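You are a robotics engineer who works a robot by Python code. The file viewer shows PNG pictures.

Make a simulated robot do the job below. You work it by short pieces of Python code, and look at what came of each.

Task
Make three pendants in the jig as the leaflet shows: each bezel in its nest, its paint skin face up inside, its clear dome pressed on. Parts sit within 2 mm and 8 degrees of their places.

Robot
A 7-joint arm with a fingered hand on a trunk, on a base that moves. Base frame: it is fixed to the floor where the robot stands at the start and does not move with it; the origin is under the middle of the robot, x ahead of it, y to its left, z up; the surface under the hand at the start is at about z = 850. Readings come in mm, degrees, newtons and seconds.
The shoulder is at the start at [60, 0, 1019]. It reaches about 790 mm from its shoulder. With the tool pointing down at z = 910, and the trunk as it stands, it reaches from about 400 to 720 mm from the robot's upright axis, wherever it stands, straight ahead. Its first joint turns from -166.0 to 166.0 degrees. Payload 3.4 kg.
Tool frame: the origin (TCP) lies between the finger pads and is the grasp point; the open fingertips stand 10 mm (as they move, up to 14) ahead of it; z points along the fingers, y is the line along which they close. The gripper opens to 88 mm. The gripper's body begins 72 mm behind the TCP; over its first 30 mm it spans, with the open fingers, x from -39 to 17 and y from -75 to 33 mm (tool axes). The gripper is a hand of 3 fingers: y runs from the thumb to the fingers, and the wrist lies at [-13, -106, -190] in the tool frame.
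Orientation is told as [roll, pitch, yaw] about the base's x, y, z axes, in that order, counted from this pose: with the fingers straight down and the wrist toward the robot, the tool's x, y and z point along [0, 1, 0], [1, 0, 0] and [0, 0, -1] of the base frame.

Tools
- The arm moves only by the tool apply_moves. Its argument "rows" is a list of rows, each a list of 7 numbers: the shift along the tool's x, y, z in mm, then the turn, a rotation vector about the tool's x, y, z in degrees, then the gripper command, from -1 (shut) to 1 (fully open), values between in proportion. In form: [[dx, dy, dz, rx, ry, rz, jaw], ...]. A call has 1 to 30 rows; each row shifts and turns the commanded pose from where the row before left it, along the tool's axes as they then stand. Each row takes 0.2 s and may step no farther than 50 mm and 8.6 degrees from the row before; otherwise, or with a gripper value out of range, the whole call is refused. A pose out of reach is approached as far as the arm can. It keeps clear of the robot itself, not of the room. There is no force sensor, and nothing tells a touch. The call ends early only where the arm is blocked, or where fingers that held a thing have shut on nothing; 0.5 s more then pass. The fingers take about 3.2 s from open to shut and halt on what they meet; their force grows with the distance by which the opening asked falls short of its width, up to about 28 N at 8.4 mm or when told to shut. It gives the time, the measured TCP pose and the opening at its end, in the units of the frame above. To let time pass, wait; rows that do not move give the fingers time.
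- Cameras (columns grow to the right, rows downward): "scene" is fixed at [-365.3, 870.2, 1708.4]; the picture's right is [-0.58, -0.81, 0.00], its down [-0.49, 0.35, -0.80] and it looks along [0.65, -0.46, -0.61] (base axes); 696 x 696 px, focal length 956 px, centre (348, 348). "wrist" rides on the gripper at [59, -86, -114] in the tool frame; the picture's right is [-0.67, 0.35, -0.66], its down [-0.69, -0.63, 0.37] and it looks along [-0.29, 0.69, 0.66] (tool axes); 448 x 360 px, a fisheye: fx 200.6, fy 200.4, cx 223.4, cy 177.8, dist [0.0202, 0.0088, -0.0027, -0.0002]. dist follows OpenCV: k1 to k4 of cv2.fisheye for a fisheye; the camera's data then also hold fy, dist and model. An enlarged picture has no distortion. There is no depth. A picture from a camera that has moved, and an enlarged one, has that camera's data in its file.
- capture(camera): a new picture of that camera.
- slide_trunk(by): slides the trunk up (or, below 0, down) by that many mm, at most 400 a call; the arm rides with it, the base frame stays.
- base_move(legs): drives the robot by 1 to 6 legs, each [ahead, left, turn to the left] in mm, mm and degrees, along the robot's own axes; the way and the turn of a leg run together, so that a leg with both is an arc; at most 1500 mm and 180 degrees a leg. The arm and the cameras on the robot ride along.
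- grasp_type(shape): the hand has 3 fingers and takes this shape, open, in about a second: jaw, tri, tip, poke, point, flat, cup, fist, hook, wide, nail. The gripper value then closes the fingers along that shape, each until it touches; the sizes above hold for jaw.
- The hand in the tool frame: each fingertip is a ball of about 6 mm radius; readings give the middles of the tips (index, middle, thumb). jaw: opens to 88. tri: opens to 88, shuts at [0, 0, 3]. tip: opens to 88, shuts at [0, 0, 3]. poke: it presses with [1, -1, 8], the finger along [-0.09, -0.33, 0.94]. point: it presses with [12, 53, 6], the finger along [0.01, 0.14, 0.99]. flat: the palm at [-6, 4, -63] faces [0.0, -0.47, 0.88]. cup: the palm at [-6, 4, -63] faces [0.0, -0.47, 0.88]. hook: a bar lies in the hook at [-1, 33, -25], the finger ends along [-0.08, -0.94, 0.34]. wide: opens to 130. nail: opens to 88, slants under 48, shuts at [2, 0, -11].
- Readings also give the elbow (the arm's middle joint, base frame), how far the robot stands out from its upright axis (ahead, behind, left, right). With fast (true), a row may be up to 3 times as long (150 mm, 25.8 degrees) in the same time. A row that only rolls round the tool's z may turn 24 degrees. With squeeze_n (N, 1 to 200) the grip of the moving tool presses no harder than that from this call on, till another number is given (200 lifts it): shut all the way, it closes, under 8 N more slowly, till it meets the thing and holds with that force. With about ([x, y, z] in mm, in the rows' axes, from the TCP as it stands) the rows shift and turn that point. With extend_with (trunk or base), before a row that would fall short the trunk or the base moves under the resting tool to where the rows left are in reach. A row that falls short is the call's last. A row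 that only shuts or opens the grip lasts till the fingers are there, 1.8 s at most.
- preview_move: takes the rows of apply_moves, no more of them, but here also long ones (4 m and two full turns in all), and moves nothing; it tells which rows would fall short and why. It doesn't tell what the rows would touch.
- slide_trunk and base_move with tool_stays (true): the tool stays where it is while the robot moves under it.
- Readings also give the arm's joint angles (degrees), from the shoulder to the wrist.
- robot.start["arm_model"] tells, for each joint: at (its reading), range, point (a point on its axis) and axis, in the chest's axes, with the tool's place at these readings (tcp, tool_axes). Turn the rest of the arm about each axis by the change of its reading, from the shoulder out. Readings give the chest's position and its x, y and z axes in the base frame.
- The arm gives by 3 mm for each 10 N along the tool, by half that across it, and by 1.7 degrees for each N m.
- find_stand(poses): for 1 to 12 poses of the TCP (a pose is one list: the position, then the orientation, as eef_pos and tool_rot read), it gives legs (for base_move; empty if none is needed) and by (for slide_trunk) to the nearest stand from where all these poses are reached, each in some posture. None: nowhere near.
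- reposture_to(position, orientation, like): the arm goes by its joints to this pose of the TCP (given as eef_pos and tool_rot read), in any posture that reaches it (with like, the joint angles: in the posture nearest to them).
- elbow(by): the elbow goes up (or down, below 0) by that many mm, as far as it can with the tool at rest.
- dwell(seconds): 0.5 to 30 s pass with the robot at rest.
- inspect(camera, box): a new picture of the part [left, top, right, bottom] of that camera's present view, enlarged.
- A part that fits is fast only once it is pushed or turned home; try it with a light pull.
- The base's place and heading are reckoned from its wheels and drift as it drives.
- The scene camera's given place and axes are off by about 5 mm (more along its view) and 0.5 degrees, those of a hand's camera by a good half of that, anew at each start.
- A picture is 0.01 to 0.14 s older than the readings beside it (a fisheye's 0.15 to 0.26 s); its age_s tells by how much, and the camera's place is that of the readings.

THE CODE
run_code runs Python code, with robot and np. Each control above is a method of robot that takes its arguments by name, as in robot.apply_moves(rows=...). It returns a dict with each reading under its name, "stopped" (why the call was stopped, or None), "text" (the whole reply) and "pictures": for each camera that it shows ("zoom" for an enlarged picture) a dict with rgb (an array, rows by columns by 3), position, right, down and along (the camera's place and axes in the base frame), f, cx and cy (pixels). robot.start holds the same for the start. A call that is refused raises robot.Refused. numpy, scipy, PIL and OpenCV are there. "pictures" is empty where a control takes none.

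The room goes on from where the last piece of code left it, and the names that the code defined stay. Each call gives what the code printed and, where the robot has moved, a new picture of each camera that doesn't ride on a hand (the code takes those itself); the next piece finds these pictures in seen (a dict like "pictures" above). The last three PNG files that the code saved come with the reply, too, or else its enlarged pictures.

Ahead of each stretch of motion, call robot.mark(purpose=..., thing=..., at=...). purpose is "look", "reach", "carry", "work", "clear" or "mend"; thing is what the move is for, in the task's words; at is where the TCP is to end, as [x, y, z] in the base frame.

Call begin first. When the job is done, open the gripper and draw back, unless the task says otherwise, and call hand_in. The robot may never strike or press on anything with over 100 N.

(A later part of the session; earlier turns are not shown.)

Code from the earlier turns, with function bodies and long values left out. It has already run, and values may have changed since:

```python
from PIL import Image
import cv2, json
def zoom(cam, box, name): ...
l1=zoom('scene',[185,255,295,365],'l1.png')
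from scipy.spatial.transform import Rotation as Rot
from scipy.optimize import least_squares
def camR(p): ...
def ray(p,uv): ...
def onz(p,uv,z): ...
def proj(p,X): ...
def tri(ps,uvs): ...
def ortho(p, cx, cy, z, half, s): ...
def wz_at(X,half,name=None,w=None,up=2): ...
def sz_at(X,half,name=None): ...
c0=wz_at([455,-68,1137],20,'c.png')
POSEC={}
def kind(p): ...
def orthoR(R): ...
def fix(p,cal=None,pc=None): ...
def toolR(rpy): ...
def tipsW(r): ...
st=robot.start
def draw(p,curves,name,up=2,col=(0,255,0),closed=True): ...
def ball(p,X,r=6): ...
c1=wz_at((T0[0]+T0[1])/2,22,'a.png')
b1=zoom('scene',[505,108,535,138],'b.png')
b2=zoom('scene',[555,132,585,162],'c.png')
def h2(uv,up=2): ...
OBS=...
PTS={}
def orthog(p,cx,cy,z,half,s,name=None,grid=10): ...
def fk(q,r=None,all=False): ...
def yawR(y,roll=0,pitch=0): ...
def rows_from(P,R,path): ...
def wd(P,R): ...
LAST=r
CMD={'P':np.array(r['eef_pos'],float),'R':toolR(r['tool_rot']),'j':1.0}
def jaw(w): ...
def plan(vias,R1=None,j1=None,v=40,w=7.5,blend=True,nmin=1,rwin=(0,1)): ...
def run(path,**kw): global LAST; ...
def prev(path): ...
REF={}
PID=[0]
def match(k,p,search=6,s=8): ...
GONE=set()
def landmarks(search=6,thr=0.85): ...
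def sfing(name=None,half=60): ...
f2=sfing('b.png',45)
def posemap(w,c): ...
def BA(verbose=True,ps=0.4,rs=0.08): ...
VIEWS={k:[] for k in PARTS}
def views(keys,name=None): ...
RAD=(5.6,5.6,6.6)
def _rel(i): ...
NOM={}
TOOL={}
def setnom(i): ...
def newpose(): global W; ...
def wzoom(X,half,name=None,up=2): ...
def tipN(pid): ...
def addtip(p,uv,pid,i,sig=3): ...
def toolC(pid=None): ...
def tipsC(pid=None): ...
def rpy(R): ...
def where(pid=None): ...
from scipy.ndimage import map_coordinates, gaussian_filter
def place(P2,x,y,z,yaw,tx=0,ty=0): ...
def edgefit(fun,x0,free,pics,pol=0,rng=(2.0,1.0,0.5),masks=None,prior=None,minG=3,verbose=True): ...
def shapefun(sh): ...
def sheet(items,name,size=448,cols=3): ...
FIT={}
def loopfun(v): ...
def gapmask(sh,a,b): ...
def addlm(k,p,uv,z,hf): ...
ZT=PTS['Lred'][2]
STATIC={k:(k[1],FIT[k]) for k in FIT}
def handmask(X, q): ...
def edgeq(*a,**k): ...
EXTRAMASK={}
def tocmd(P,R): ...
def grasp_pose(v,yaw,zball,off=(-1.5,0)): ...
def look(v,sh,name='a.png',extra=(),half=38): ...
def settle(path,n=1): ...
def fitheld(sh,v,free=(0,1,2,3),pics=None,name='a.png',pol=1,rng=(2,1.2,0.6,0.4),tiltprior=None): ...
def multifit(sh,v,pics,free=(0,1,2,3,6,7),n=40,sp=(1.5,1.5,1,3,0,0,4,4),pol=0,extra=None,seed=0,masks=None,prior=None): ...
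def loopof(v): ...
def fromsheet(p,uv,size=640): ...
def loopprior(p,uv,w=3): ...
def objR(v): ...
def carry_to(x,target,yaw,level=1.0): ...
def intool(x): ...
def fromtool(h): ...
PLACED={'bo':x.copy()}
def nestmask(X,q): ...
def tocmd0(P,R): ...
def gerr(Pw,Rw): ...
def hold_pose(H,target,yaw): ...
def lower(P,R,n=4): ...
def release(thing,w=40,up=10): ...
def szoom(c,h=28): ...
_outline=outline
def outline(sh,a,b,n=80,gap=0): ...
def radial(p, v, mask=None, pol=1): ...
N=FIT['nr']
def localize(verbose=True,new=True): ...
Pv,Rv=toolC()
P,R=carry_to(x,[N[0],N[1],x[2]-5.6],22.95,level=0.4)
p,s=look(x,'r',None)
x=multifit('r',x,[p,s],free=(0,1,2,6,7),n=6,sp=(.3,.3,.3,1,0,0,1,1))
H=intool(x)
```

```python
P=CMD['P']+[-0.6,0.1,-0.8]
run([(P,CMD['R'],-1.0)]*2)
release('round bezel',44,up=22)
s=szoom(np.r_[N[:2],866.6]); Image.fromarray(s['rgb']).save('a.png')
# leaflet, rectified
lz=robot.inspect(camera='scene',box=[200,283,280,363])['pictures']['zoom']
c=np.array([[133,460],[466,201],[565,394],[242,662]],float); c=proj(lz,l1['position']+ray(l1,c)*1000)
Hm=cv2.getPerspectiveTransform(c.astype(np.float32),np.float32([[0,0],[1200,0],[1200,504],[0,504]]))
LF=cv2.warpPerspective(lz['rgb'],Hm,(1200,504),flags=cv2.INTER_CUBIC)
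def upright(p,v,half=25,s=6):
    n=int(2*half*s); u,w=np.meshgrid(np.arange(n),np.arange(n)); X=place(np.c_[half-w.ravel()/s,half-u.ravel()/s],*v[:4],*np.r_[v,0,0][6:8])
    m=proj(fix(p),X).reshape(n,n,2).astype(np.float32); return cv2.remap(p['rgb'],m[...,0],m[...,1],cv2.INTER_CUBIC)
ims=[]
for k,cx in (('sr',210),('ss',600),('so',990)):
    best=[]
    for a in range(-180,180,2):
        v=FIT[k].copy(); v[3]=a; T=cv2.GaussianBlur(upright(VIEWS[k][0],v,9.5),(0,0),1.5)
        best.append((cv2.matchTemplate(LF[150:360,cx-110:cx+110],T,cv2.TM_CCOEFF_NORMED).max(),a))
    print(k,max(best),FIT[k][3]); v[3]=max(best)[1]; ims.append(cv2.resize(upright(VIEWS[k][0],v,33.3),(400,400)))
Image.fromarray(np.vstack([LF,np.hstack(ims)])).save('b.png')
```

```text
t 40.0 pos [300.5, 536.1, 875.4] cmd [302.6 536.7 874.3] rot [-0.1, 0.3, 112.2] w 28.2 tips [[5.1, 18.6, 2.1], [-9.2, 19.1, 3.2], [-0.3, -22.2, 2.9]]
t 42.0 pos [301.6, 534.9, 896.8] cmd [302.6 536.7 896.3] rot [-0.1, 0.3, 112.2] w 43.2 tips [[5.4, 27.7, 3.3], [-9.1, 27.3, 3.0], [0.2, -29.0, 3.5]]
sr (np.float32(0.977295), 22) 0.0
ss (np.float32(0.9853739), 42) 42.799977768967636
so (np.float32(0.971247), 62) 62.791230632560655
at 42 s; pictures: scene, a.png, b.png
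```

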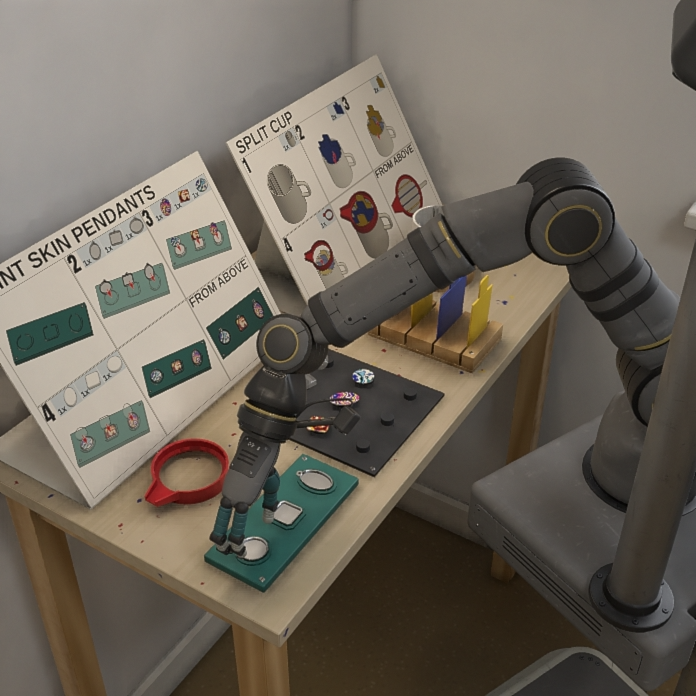

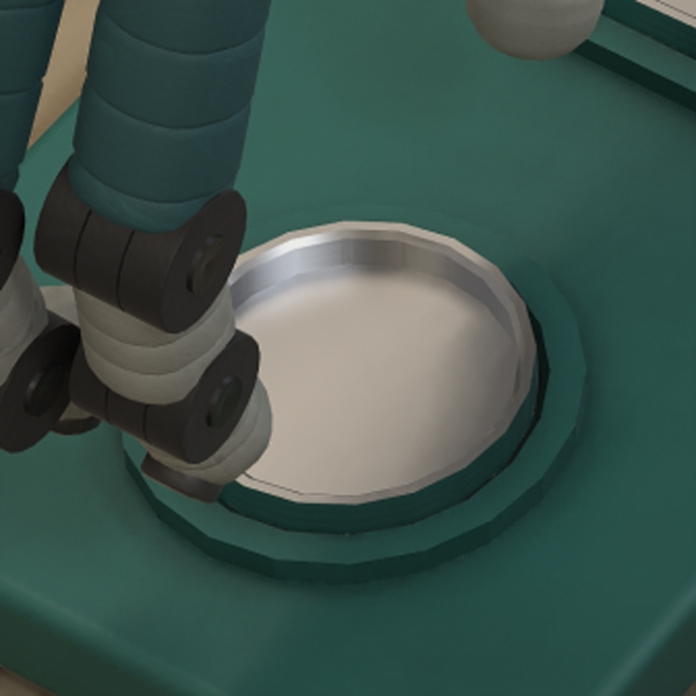

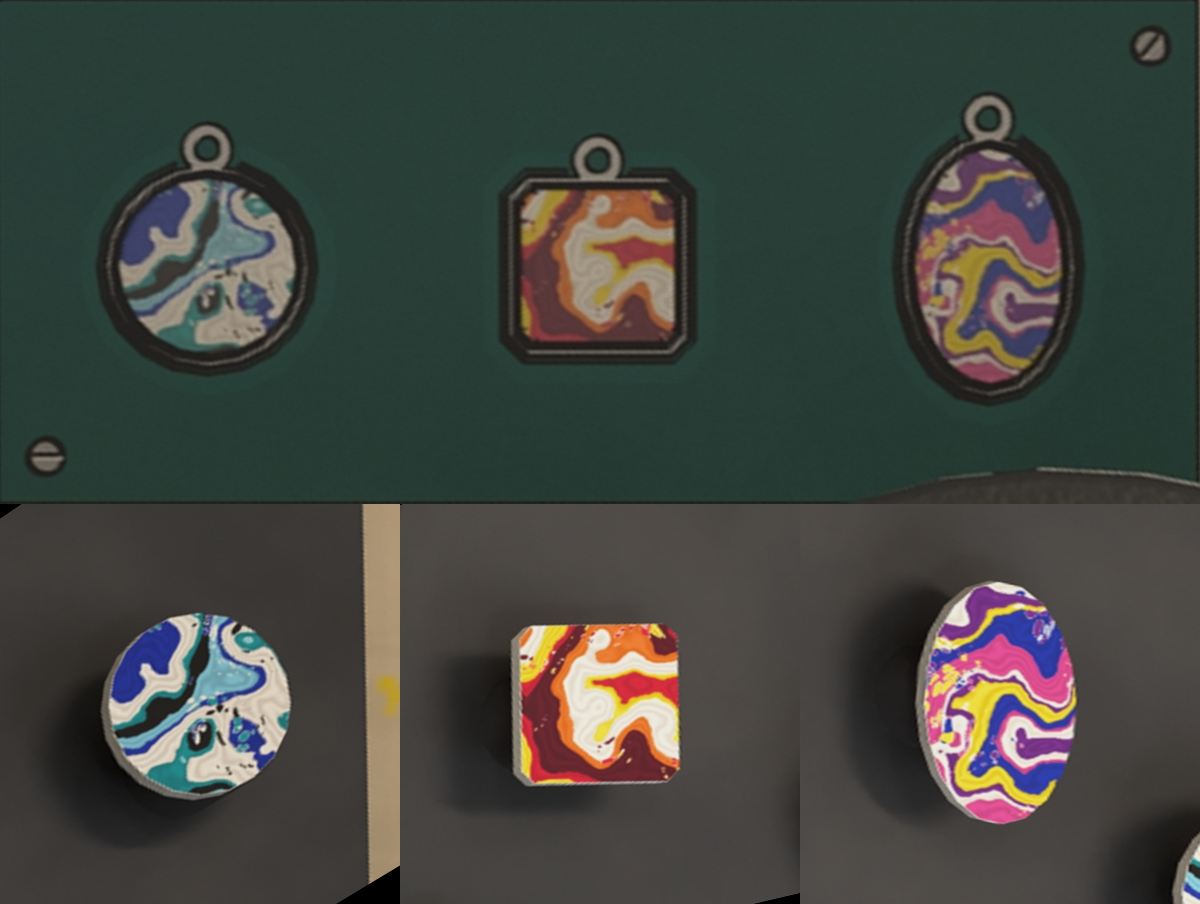

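```python
FIT['sr'][3]=22.9
G=grasp_pose(FIT['so'],152.8,865.2,off=(-1.8,-0.8))
OFF=np.array([-0.3,-0.8,-1.0])
P,R=tocmd0(*G)
robot.mark(purpose='reach',thing='oval paint skin',at=P.round(1).tolist())
path=settle(plan([P+[0,0,36],P],R,jaw(37),v=40,rwin=(0,0.85)),3); prev(path[::2]); run(path)
for k in 'ors':
    n=FIT['n'+k]; s=szoom(np.r_[n[:2],866.6]); PLACED['b'+k]=edgefit(shapefun(k),np.r_[n[:2],866.6,23,FIT['b'+k][4:6],0,0],[0,1,6,7]+([3] if k!='r' else []),[s],pol=1,rng=(1,0.6,0.4))
print(radial(s,PLACED['br'])[20]); draw(s,[shapefun('r')(PLACED['br']),loopof(PLACED['br'])],'b.png',up=1)
STATIC['br']=('r',PLACED['br']); EXTRAMASK['nr']=nestmask
localize(); look(FIT['so'],'o'); print(tipsC().round(1)); gerr(*G)
```

```text
every row is in reach
fingertips at the last pose, as now bent (base frame): [[434.0, 306.0, 866.0], [440.0, 319.0, 866.0], [487.0, 285.0, 866.0]]
t 45.1 pos [460.8, 296.5, 869.4] cmd [461.6 298.5 869.2] rot [0.2, -0.3, 152.5] w 36.7 tips [[5.2, 25.9, 3.7], [-8.9, 25.4, 3.2], [-0.6, -24.5, 2.7]]
[353.86 416.44 866.6   22.3   21.96  14.51   0.24   0.25] med 0.041 n [77]
[302.41 536.3  866.6   23.    16.95  17.     0.09   0.08] med 0.036 n [78]
[328.08 476.3  866.6   24.59  15.11   3.25   0.22   0.36] med 0.02 n [77]
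(0.091, 17.1)
{'Lred2': 0.4, 'Lred3': 0.3, 'Lblue2': 0.3, 'Lblue6': 0.2, 'Kround': 31.6, 'so': 1.7, 'sr': 0.8}
pose 18 vis [460.24 296.18 867.96] [  0.15  -0.22 152.5 ] vis-cmd [-1.36 -2.29 -1.24] [-0.13  0.21 -0.05] vis-read [ 0.35  0.05 -1.21]
[[434.8 303.5 864.4]
 [441.8 315.8 864.8]
 [482.2 285.4 865.2]]
err in tool [-1.81 -0.25 -0.24] [ 0.22 -0.15 -0.3 ]
at 45 s; pictures: scene, b.png, a.png
```

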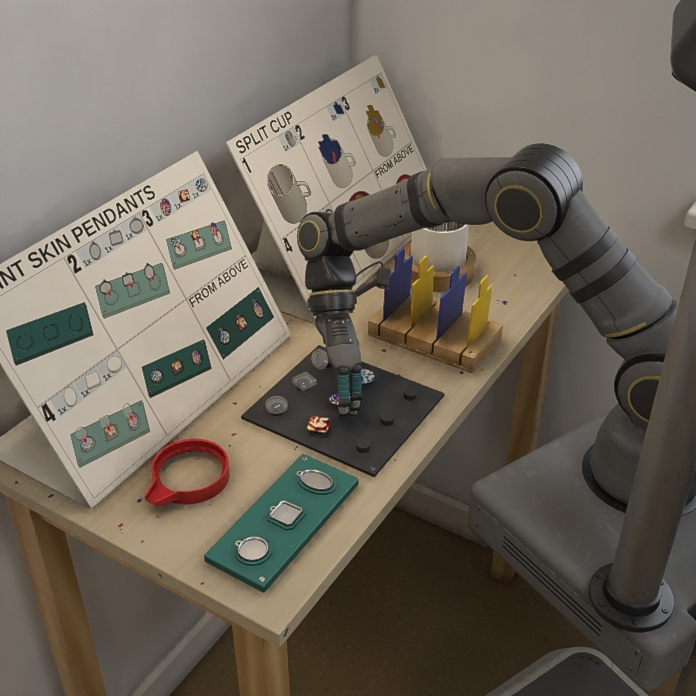

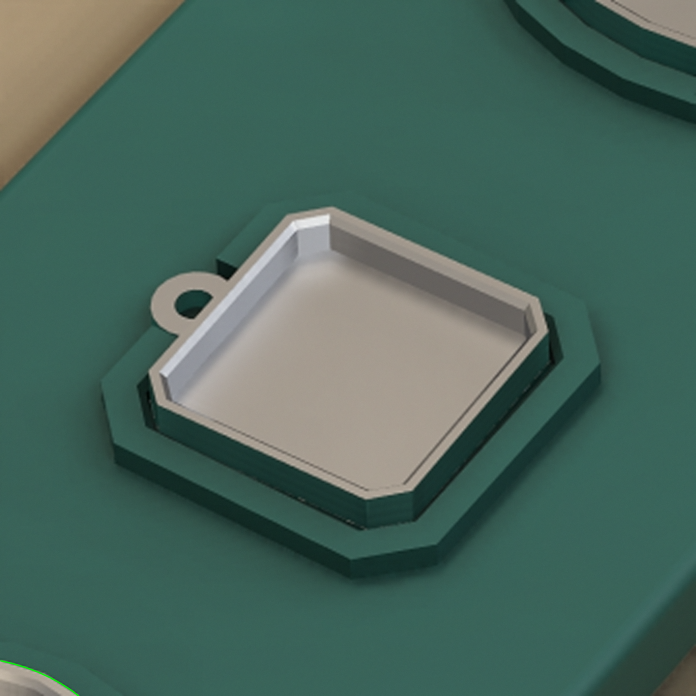

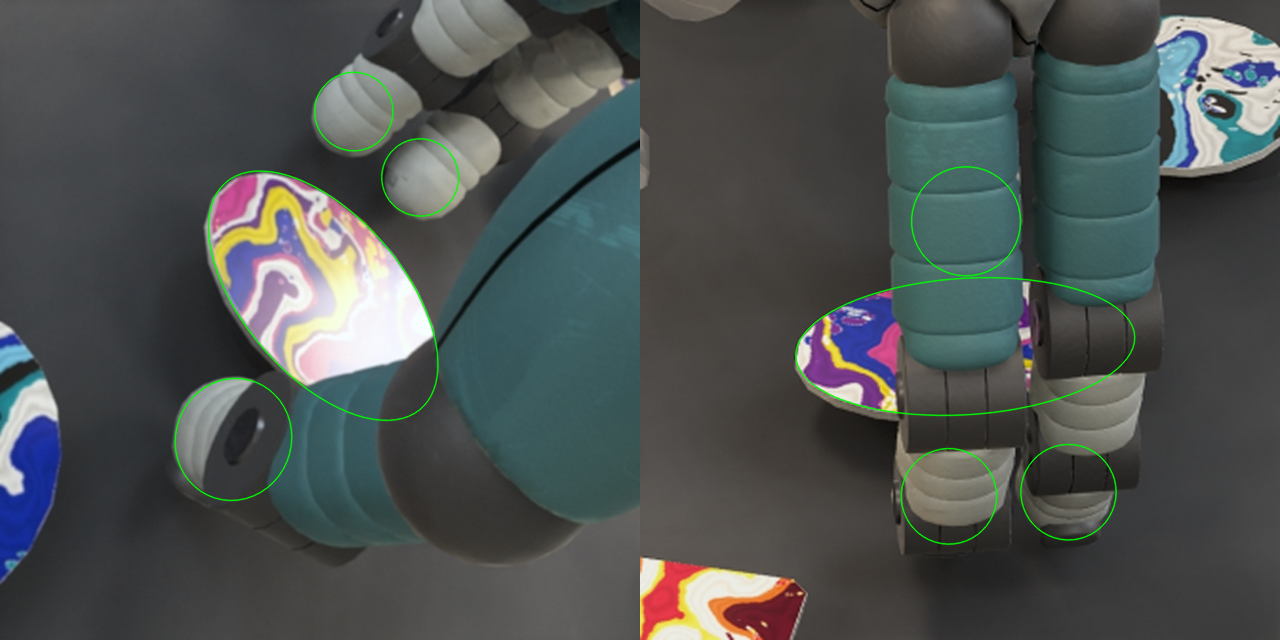

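```python
for k in REF:
    if not any(o[2]==k for o in OBS) and k!='Ly2' and k[0]!='S': PTS[k]=onz(fix(REF[k][0]),REF[k][1],865.25 if k[0]=='K' else ZT)[0]
# texture tracker for the skins
TEX={}
for k in ('so','ss','sr'):
    v=FIT[k]; g=np.arange(-21,21.01,0.25); A,B=np.meshgrid(g,g,indexing='ij')
    ins={'o':(A/(v[4]-1))**2+(B/(v[5]-1))**2<1,'r':A**2+B**2<(v[4]-1)**2,'s':(np.maximum(abs(A),abs(B))<v[4]-1)&(abs(A)+abs(B)<2*v[4]-4)}[k[1]]
    uv=proj(fix(VIEWS[k][0]),place(np.c_[A.ravel(),B.ravel()],*v[:4])).reshape(*A.shape,2).astype(np.float32)
    TEX[k]=(A,B,ins,cv2.remap(VIEWS[k][0]['rgb'].astype(np.float32),uv[...,0],uv[...,1],cv2.INTER_LINEAR))
def lnorm(I,m,s1,s2=12):
    m=m.astype(np.float32)[...,None]*np.ones(3,np.float32); G_=lambda x,s: cv2.GaussianBlur(x*m,(0,0),s)/(cv2.GaussianBlur(m,(0,0),s)+1e-4)
    D=G_(I,s1)-G_(I,s2); return D/np.sqrt(G_(D*D,s2).mean(2,keepdims=True)+30)
def texfit(k,v,pics,free=(0,1,2,3,6,7),scales=(6,3,1.5),usemask=True):
    A,B,ins,T=TEX[k]; x=np.r_[v,0,0][:8].astype(float); free=list(free); P2=np.c_[A.ravel(),B.ravel()]; qs=[fix(p) for p in pics]; ims=[p['rgb'].astype(np.float32) for p in pics]
    for sg in scales:
        X=place(P2,*x[:4],*x[6:8]); ms=[ins&(handmask(X,q).reshape(A.shape) if usemask else True) for q in qs]; Ts=[lnorm(T,m,sg) for m in ms]
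        def res(d,det=False):
            y=x.copy(); y[free]+=d; X=place(P2,*y[:4],*y[6:8]); r=[]
            for q,im,m,t in zip(qs,ims,ms,Ts):
                uv=proj(q,X).reshape(*A.shape,2); I=np.stack([map_coordinates(im[...,c],[uv[...,1],uv[...,0]],order=1,mode='nearest') for c in range(3)],-1)
                r.append((lnorm(I,m,sg)-t)[m][::2].ravel())
            return r if det else np.concatenate(r)
        def jac(d):
            r0=res(d); return np.stack([(res(d+np.eye(len(d))[i]*0.03)-r0)/0.03 for i in range(len(d))],1)
        so=least_squares(res,np.zeros(len(free)),jac,loss='cauchy',f_scale=0.4,max_nfev=15,x_scale=[1 if i<3 else 4 for i in free]); e=res(so.x,True); x[free]+=so.x
    print(k,x.round(2),'res',[round(float(np.median(abs(r))),2) if len(r) else None for r in e],[int(m.sum()) for m in ms]); return x
P,R=tocmd(*G)
r=run([(P,R,jaw(34)),(P,R,jaw(32)),(P,R,-1.0)],squeeze_n=2.5)
del STATIC['so']; GONE.add('Koval')
localize(); p,s=look(FIT['so'],'o',None); x=texfit('so',FIT['so'],[p,s]); print(tipsC().round(1)); H=intool(x); print(H[0])
look(x,'o');
```

```text
t 46.9 pos [461.2, 298.1, 869.4] cmd [462.7 300.  869.4] rot [-0.2, 0.0, 152.9] w 19.2 tips [[5.4, 14.9, 4.4], [-9.2, 16.2, 3.2], [-0.4, -18.2, 3.1]]
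{'Lred2': 0.4, 'Lred3': 0.4, 'Lblue2': 0.6, 'Lblue6': 0.1, 'Kround': 0.7, 'sr': 1.0}
pose 19 vis [461.4  298.77 868.86] [ -0.29  -0.1  153.02] vis-cmd [-1.26 -1.2  -0.57] [0.18 0.17 0.18] vis-read [ 0.06 -0.33 -0.9 ]
so [462.57 299.89 865.22  67.51  20.34  12.61   0.04   0.29] res [0.19, 0.03] [8837, 1511]
[[445.7 300.7 864.5]
 [451.1 314.3 865.7]
 [477.8 290.9 865.7]]
[-1.50734581 -0.53646027  3.652913  ]
at 47 s; pictures: scene, a.png
```

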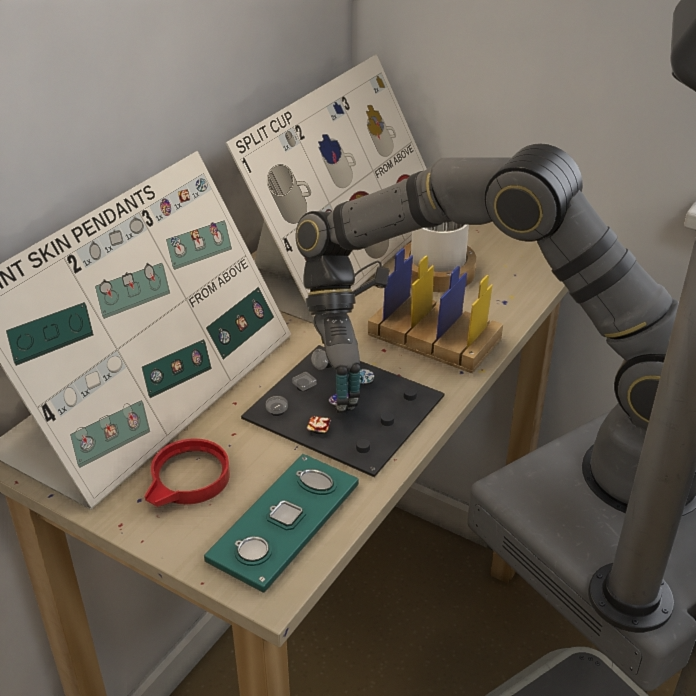

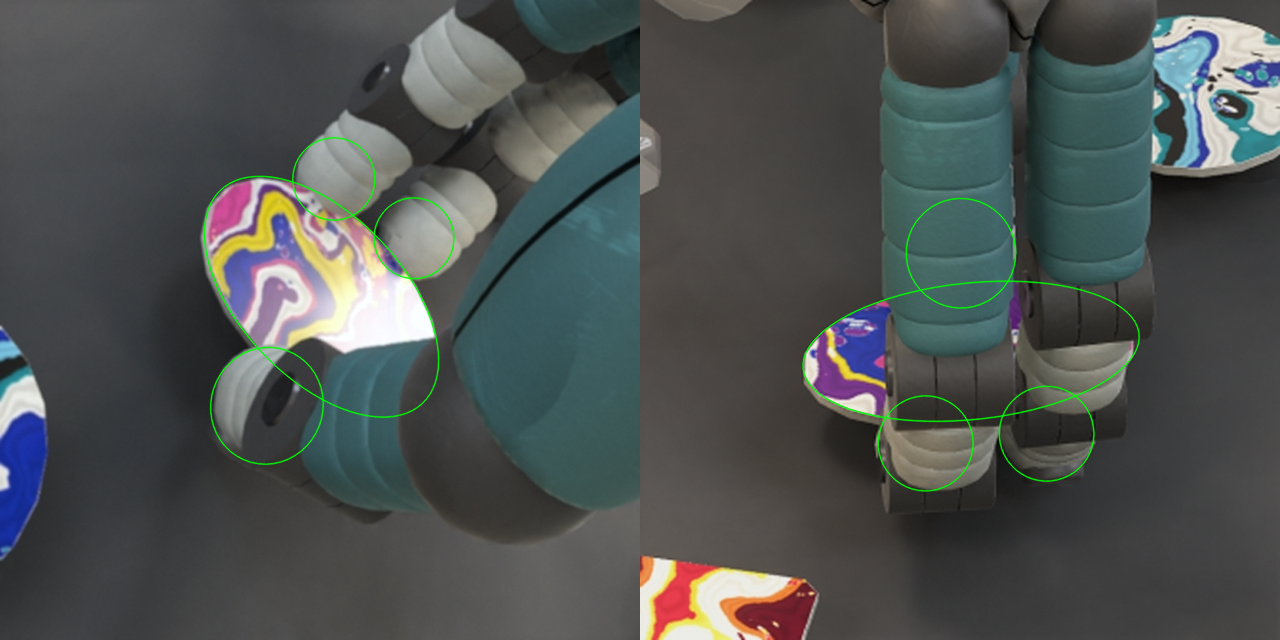

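```python
N=PLACED['bo']; OFF=np.array([-1.2,0.6,0.0])
P,R=tocmd0(*hold_pose(H,[N[0],N[1],879.5],22.4))
robot.mark(purpose='carry',thing='oval paint skin',at=(P-[0,0,7]).round(1).tolist())
run(settle(plan([CMD['P']+[0,0,28],P+[0,0,16],P],R,None,v=28,rwin=(0.15,0.9)),3))
localize(); x=fromtool(H); print(x.round(2))
p,s=look(x,'o',None); x=texfit('so',x,[p,s]); print(tipsC().round(1)); H=intool(x); print(H[0],'err',(x[:2]-N[:2]).round(2))
look(x,'o',extra=[shapefun('o')(N)]);
```

```text
STOPPED time: 48.5
eef_pos: [433.3, 328.8, 899.2]
tool_rot: [-0.2, 0.3, 142.6]
width: 0.0
shape: jaw
fingertips: [[5.1, 3.2, 3.8], [-9.3, 4.2, 4.2], [0.3, -6.0, 2.7]]
joint angles: [-28.2, 29.7, -1.0, 92.8, 34.2, 77.6, -129.1]
elbow: [277.1, 145.6, 1230.5]
joints allow a turn about the tool's z of: [90.0, -100.0]
trunk travel left (down, up): [-492.0, 98.0]
robot x, y, heading: [75.4, 70.8, -0.1]
stands out: [501.0, 278.0, 293.0, 280.0]
chest position: [73.7, 74.5, 1018.5]
chest axes: [[1.0, -0.0012, 0.0002], [0.0012, 1.0, -0.0009], [-0.0002, 0.0009, 1.0]]
stopped in row 6: the held thing left the tool; the commanded pose is now the measured one
Traceback (most recent call last):
  File "code46", line 5, in <module>
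    run(settle(plan([CMD['P']+[0,0,28],P+[0,0,16],P],R,None,v=28,rwin=(0.15,0.9)),3))
    ~~~^^^^^^^^^^^^^^^^^^^^^^^^^^^^^^^^^^^^^^^^^^^^^^^^^^^^^^^^^^^^^^^^^^^^^^^^^^^^^^
  File "code15", line 34, in run
    if r['stopped']: print('STOPPED',r['text']); raise RuntimeError('stopped')
                                                 ^^^^^^^^^^^^^^^^^^^^^^^^^^^^^
RuntimeError: stopped
at 48 s; pictures: scene
```

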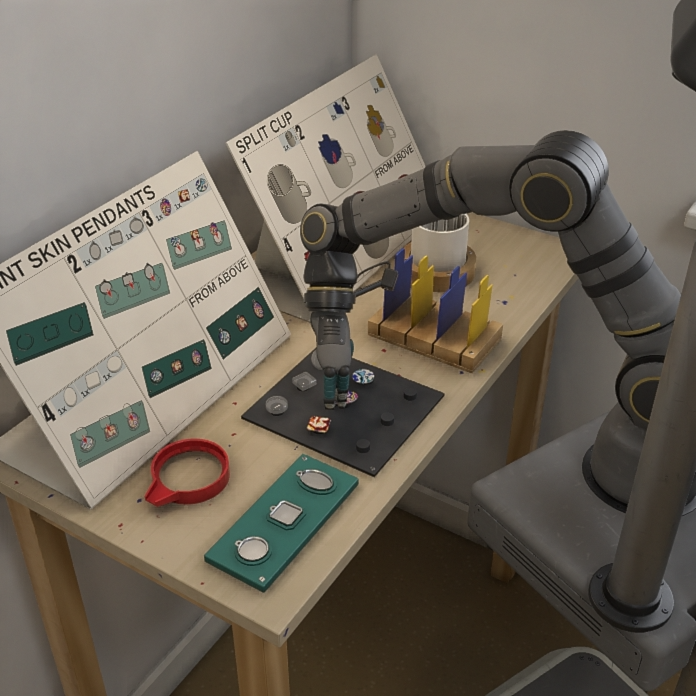

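```python
def resync():
    CMD['P']=np.array(LAST['eef_pos'],float); CMD['R']=toolR(LAST['tool_rot'])
resync(); localize()
p,s=look(FIT['so'],'o'); x=texfit('so',FIT['so'],[p,s])
Image.fromarray(W['rgb']).resize((896,720)).save('c.png')
```

```text
{'Lred2': 0.0, 'Lred3': 0.2, 'Lblue2': 0.1, 'Lblue6': 0.8, 'Ly2': 0.5, 'sr': 0.8, 'Smat2': 0.4}
pose 20 vis [435.03 328.   897.94] [ -0.23   0.19 143.44] vis-cmd [ 1.73 -0.8  -1.26] [0.09 0.07 0.84] vis-read [ 2.26 -1.52 -0.83]
so [465.43 298.95 865.12  67.93  20.34  12.61  -0.1    0.47] res [0.07, 0.1] [11299, 3315]
at 48 s; pictures: a.png, c.png
```

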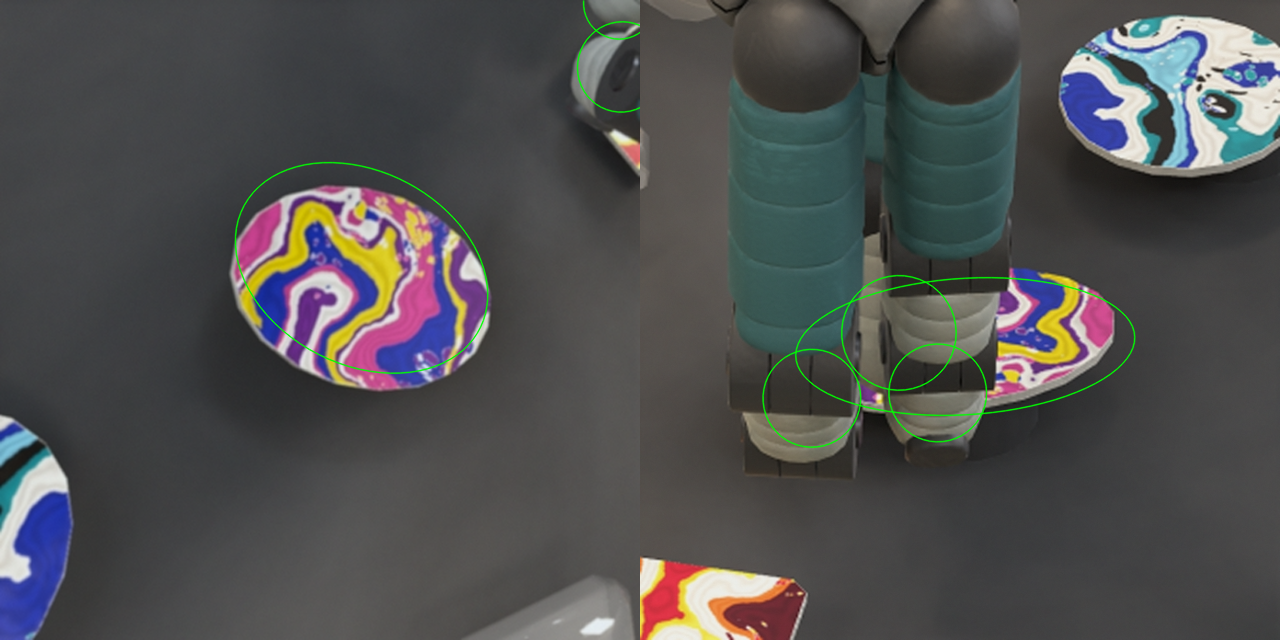

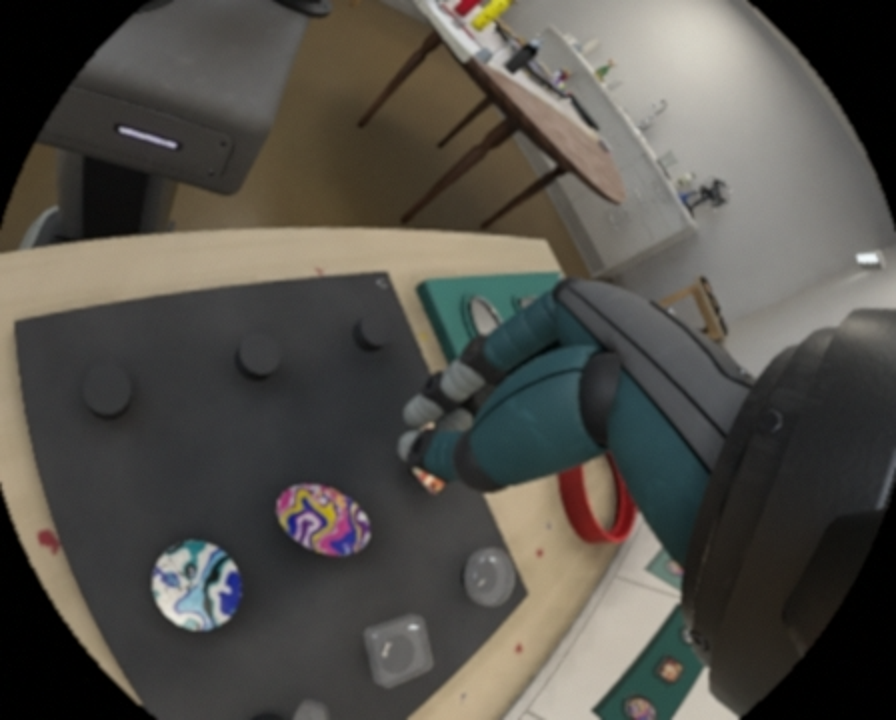

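```python
SO=x.copy(); SO[2]=865.25; SO[6:]=0
R=yawR(157.9); P=np.array([SO[0],SO[1],884])-R@[2,0,0]
robot.mark(purpose='mend',thing='oval paint skin',at=P.round(1).tolist())
r=robot.grasp_type(shape='nail'); LAST=r; print(r['text']); CMD['j']=1.0
path=plan([P],R,jaw(36),v=16,nmin=5); prev(path)
run(settle(path,2))
localize()
p,s=look(np.r_[SO[:2],882,SO[3:]],'o',half=45); print(tipsC().round(1))
```

```text
time: 49.4
eef_pos: [433.2, 329.0, 899.2]
tool_rot: [-0.2, 0.2, 142.7]
width: 79.2
shape: nail
fingertips: [[1.8, 44.4, 3.0], [-7.2, -4.8, -37.7], [0.1, -46.3, 2.6]]
joint angles: [-28.2, 29.7, -1.0, 92.8, 34.3, 77.6, -129.2]
elbow: [277.1, 145.6, 1230.5]
trunk travel left (down, up): [-492.0, 98.0]
robot x, y, heading: [75.4, 70.8, -0.1]
stands out: [501.0, 278.0, 294.0, 280.0]
chest position: [73.7, 74.6, 1018.5]
chest axes: [[1.0, -0.0011, 0.0002], [0.0011, 1.0, -0.001], [-0.0002, 0.001, 1.0]]
every row is in reach
fingertips at the last pose, as now bent (base frame): [[424.0, 318.0, 881.0], [474.0, 307.0, 921.0], [510.0, 284.0, 882.0]]
t 51.5 pos [466.6, 300.9, 883.0] cmd [466.2 300.8 884. ] rot [0.1, 0.1, 158.1] w 35.9 tips [[0.7, 23.3, -11.7], [-7.9, -2.4, -39.8], [1.5, -23.8, -10.5]]
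{'Lred2': 0.3, 'Lred3': 0.4, 'Lblue2': 0.6, 'Lblue4': 0.7, 'Lblue6': 0.2, 'Kround': 1.4, 'sr': 0.7}
pose 21 vis [466.43 301.72 880.91] [  0.11   0.09 158.12] vis-cmd [ 0.24  0.92 -3.09] [-0.13 -0.04  0.22] vis-read [ 0.19  0.41 -1.75]
[[444.5 309.8 892.6]
 [471.6 308.2 920.7]
 [487.9 291.5 891.5]]
at 51 s; pictures: scene, a.png
```

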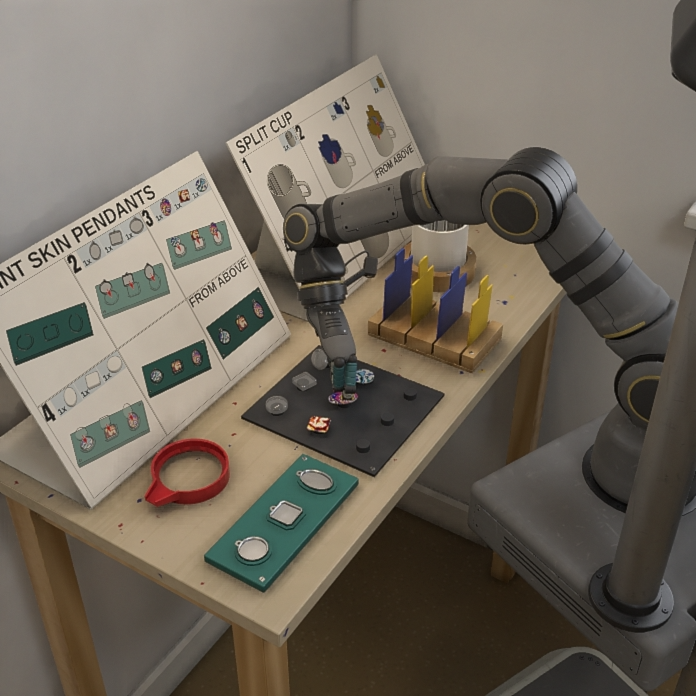

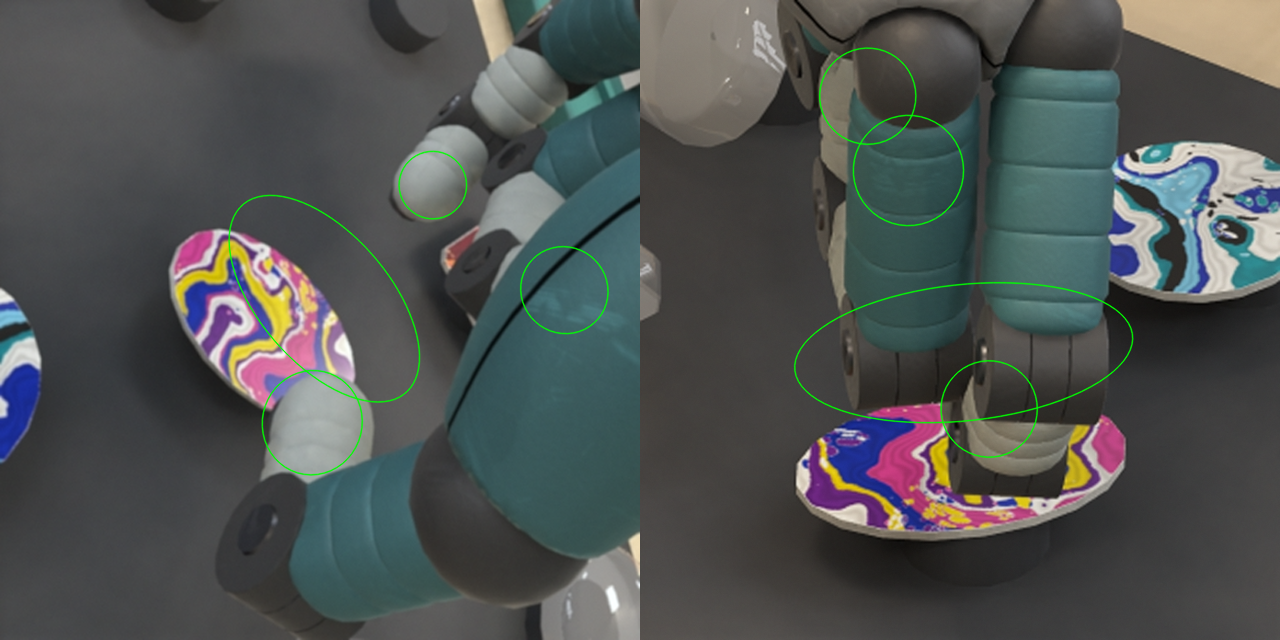

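```python
T=tipsC(); Pv,Rv=toolC()
n1=wzoom(T[0]+Rv@[0,6,-2],18); n2=wzoom(T[2]+Rv@[0,-8,-2],22)
sheet([(n1,[ball(n1,T[0],5.6),T[:1]]),(n2,[ball(n2,T[2],6.6),T[2:]])],'a.png',800,2)
# nail geometry from the start pose
P0c,R0c=toolC(0); t0=np.array(st['fingertips'])
def t0c(ps,uvs,i): X,e=tri([fix(p) for p in ps],uvs); print(((X-P0c)@R0c-t0[i]).round(1),np.round(e,1))
print('thumb cap'); t0c([c0,b2],[h2([538,223]),[251,223]],2)
print('thumb nail face centre'); t0c([c0,b2],[h2([380,578]),[407,437]],2)
print('index cap'); t0c([c1,b1],[h2([368,248]),[280,322]],0)
Image.fromarray(f2['rgb']).save('b.png')
```

```text
thumb cap
[ 338.5  -78.5 -272.1] [0. 0.]
thumb nail face centre
[ 352.1  -71.2 -254.3] [0.1 0.1]
index cap
[ 296.8 -259.7 -267.1] [0.3 0.3]
at 51 s; pictures: a.png, b.png
```

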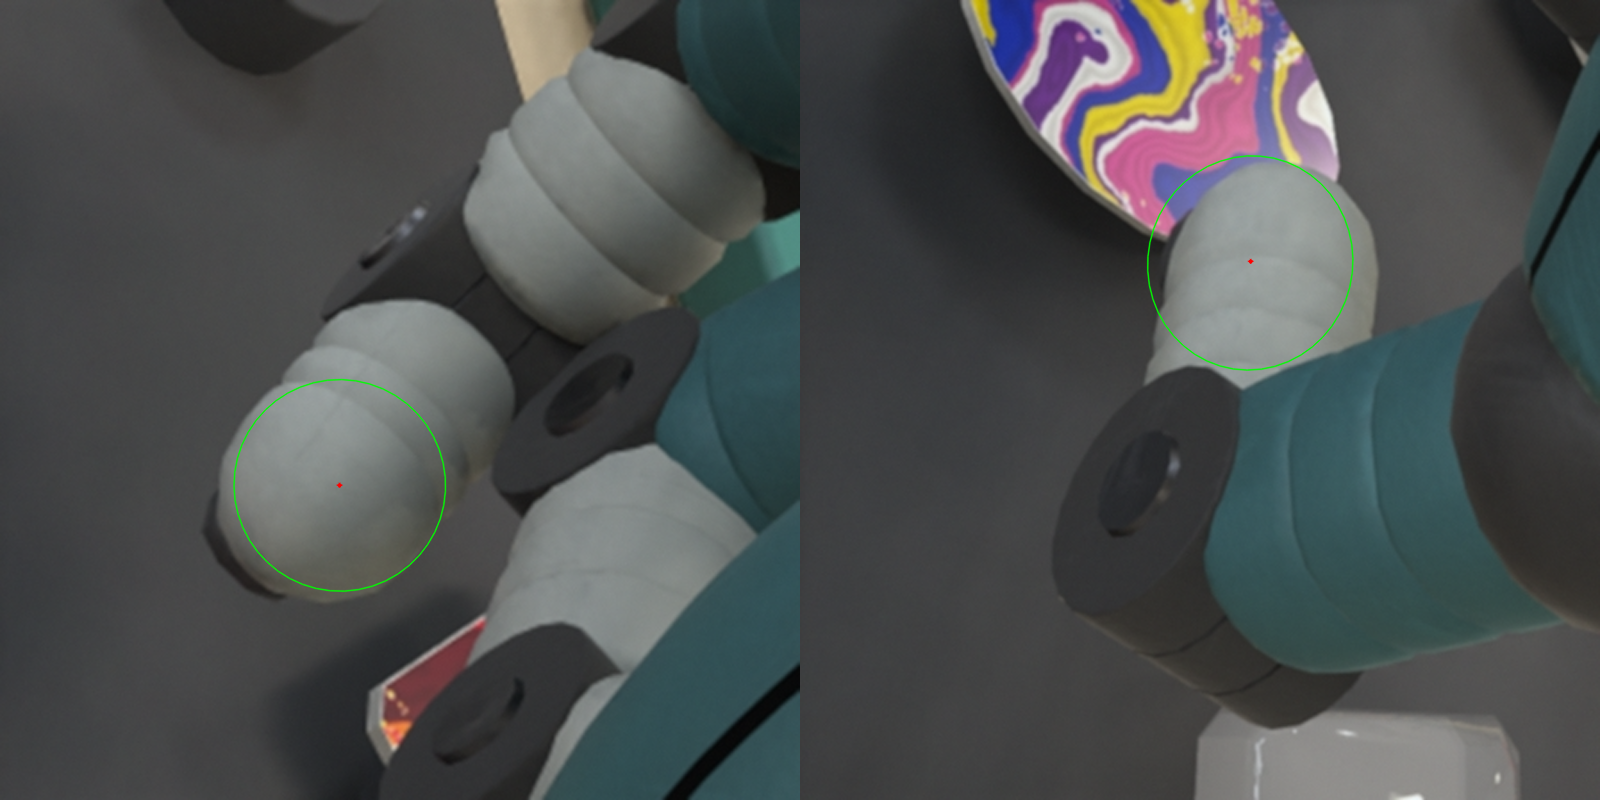

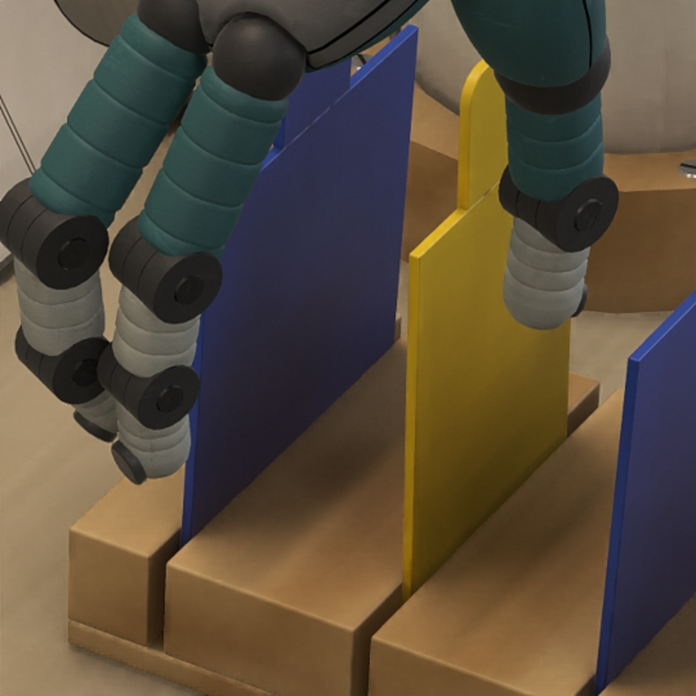

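```python
A,t=posemap(NOM[0],POSEC[0]); P0c,R0c=A@TOOL[0][0]+t,A@TOOL[0][1]
print('thumb cap'); t0c([c0,b2],[h2([538,223]),[251,223]],2)
print('thumb nail face centre'); t0c([c0,b2],[h2([380,578]),[407,437]],2)
print('thumb nail tip corner'); t0c([c0,b2],[h2([302,550]),[385,478]],2)
print('index cap'); t0c([c1,b1],[h2([368,248]),[280,322]],0)
def onx(p,uv,xt):
    q=fix(p); o=(q['position']-Pv)@Rv; d=ray(q,uv)[0]@Rv; return o+d*(xt-o[0])/d[0]
tt=np.array(LAST['fingertips'])
for xt in (7,8,9,10,11): print(xt,'index cap',(onx(n1,fromsheet(n1,[393,235],800),xt)-tt[0]).round(1),'thumb cap',(onx(n2,fromsheet(n2,[1137,483],800),xt)-tt[2]).round(1))
X,e=tri([fix(n1),fix(s)],[fromsheet(n1,[393,235],800),fromsheet(s,[1068,452])]); print(((X-Pv)@Rv-tt[0]).round(1),e)
for xt in (3,4,5): print('index nail corner',(onx(n1,fromsheet(n1,[205,535],800),xt)-tt[0]).round(1))
```

```text
thumb cap
[  8.9   4.5 -17.8] [0. 0.]
thumb nail face centre
[-1.1 -7.3 -0. ] [0.1 0.1]
thumb nail tip corner
[ 1.9 -7.8  2.7] [0.4 0.4]
index cap
[  7.4  -4.3 -12.9] [0.3 0.3]
7 index cap [ 6.3 11.3 -5.1] thumb cap [  5.5 -19.8  -9.2]
8 index cap [ 7.3  9.  -7. ] thumb cap [  6.5 -20.6 -11.1]
9 index cap [ 8.3  6.7 -8.9] thumb cap [  7.5 -21.4 -12.9]
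10 index cap [  9.3   4.3 -10.8] thumb cap [  8.5 -22.2 -14.8]
11 index cap [ 10.3   2.  -12.7] thumb cap [  9.5 -23.  -16.6]
[ 5.9 13.5 -3.4] [np.float64(0.44531017995409533), np.float64(0.44531017995410593)]
index nail corner [ 2.3 -2.9  6.9]
index nail corner [ 3.3 -4.8  4.9]
index nail corner [ 4.3 -6.7  2.9]
at 51 s; pictures: none, as the robot has not moved
```

```python
def skin_pose(v,yaw,z=864.55,off=(-1.6,-0.8)):
    R=yawR(yaw)@Rot.from_rotvec([-1.0,1.6,0],degrees=True).as_matrix()
    return np.array([v[0],v[1],z])-R@np.array([off[0],off[1],3.0]),R
G=skin_pose(SO,SO[3]+90-2.5)
print((G[0]+np.array([[5.3,15,3.5],[-9.2,16,3.1],[0,-18,2.7]])@G[1].T).round(2))
STATIC['so']=('o',SO)
P,R=tocmd(*G); P=P-[0,0,0.8]
robot.mark(purpose='mend',thing='oval paint skin',at=P.round(1).tolist())
r=robot.grasp_type(shape='jaw'); LAST=r; CMD['j']=1.0
path=plan([P+[0,0,10]],R,jaw(36),nmin=8); path=[(a,b,jaw(36)) for a,b,c in path]+[(P+[0,0,h],R,jaw(36)) for h in (8,4,1,0,0,0)]
run(path)
localize(); look(SO,'o'); print(tipsC().round(2)); gerr(*G)
```

```text
[[448.19 299.24 864.52]
 [453.31 312.85 864.53]
 [480.41 290.34 864.59]]
t 55.4 pos [465.0, 297.4, 869.6] cmd [463.9 297.  869.9] rot [1.7, -1.2, 155.5] w 35.7 tips [[3.6, 23.3, 4.1], [-7.9, 23.6, 3.2], [-0.4, -25.1, 1.3]]
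{'Lred2': 0.4, 'Lred3': 0.0, 'Lblue2': 0.7, 'Lblue4': 0.5, 'Lblue6': 0.4, 'Kround': 1.6, 'sr': 0.9, 'so': 2.5}
pose 22 vis [464.52 298.15 868.94] [  1.76  -1.08 155.51] vis-cmd [ 0.64  1.18 -0.95] [-0.24  0.1   0.31] vis-read [-0.71  0.24 -1.33]
[[441.71 304.45 865.39]
 [446.22 315.06 865.95]
 [487.48 288.08 867.15]]
err in tool [0.37 0.23 1.35] [ 0.08 -0.16  0.1 ]
at 55 s; pictures: scene, a.png
```

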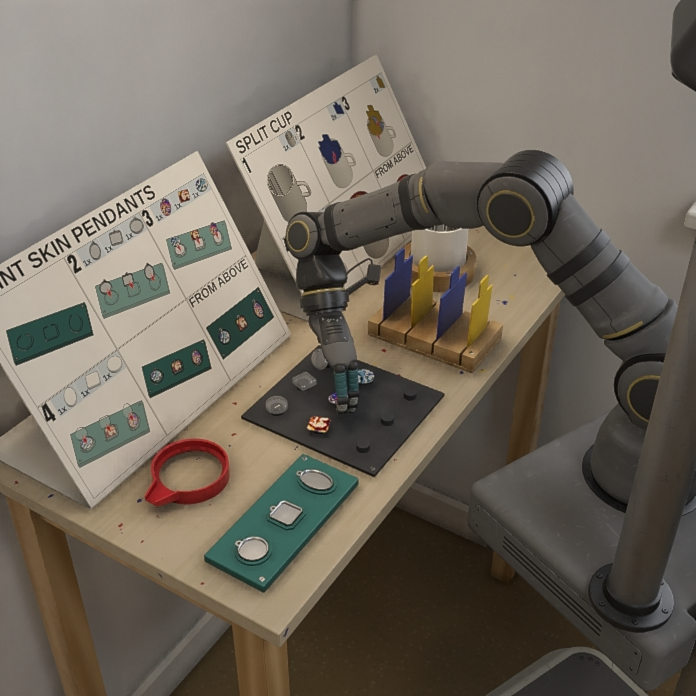

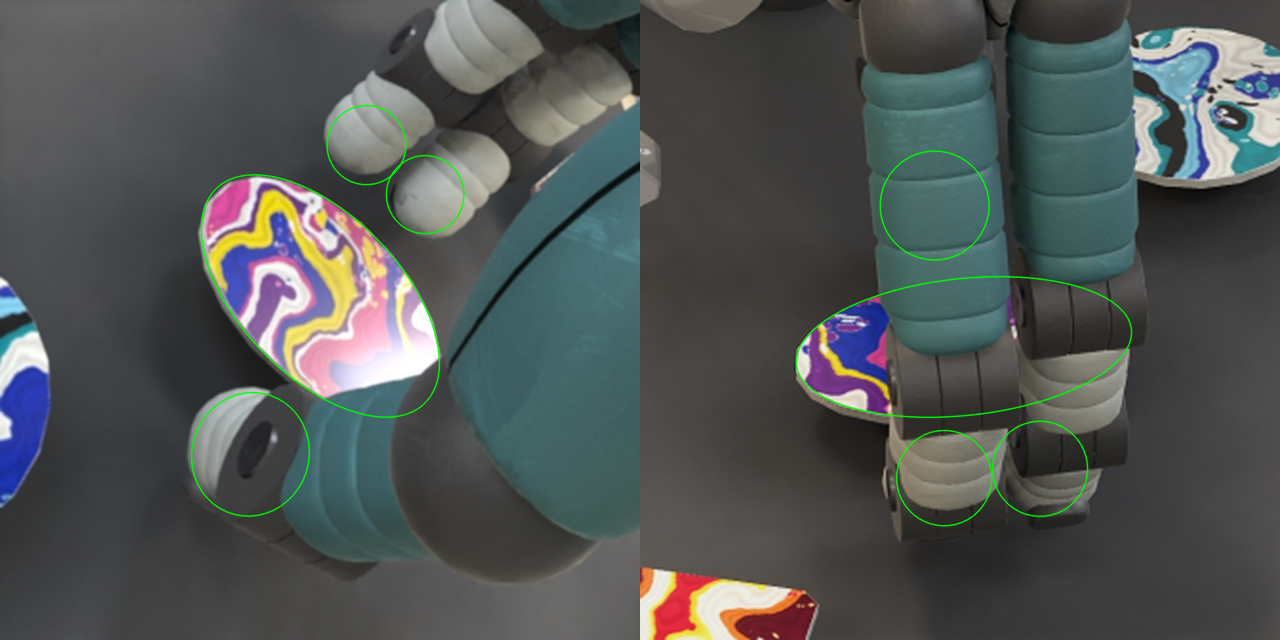

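```python
P,R=tocmd(*G); R=CMD['R']
run([(P,R,jaw(30))]*3)
localize(); p,s=look(SO,'o',half=30); print(tipsC().round(2)); gerr(*G)
def ballfit(p,X,r,a0,a1):
    q=fix(p); d=X-q['position']; L=np.linalg.norm(d); d=d/L; a=q['right']-d*(q['right']@d); a/=np.linalg.norm(a); b=np.cross(d,a)
    t=np.radians(np.arange(0,360,4.0)); m=((np.degrees(t)-a0)%360)<=((a1-a0)%360)
    f=lambda v: X+v[0]*a+v[1]*b+v[2]*(np.cos(t)[:,None]*a+np.sin(t)[:,None]*b)
    v,med,n=edgeq(f,[0,0,r],[0,1],[p],pol=0,rng=(1.5,0.8,0.4),masks=[m],minG=1.5)
    return X+v[0]*a+v[1]*b,med
Pv,Rv=toolC()
for i,(a0_,a1_) in enumerate(((70,215),(40,200),(170,270))):
    X,med=ballfit(p,tipsC()[i],RAD[i],a0_,a1_); print(i,((X-Pv)@Rv).round(2),med,'at nominal x',onx(p,proj(fix(p),X)[0],(5.2,-9.2,0)[i]).round(2))
```

```text
t 56.2 pos [464.3, 297.8, 867.5] cmd [463.5 296.7 868.6] rot [1.7, -1.2, 155.4] w 29.2 tips [[5.1, 19.6, 4.2], [-9.2, 21.1, 2.8], [0.5, -20.6, 1.4]]
{'Lred2': 0.4, 'Lred3': 0.3, 'Lblue2': 0.8, 'Lblue4': 0.3, 'Lblue6': 0.3, 'Kround': 2.0, 'sr': 0.7, 'so': 2.2}
pose 23 vis [464.68 297.57 867.41] [  1.76  -1.04 155.5 ] vis-cmd [ 1.2   0.87 -1.15] [-0.25  0.06  0.31] vis-read [ 0.72  0.18 -0.58]
[[444.61 300.97 863.73]
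 [449.21 314.63 864.72]
 [483.17 288.54 865.66]]
err in tool [-0.05  0.64 -0.18] [ 0.04 -0.16  0.09]
0 [ 4.53 19.66  3.89] 0.2 at nominal x [ 5.2  18.36  2.42]
1 [-9.13 21.22  2.73] 0.056 at nominal x [-9.2  21.33  2.85]
2 [  0.38 -21.44   1.8 ] 0.048 at nominal x [  0.   -21.03   2.57]
at 56 s; pictures: scene, a.png
```

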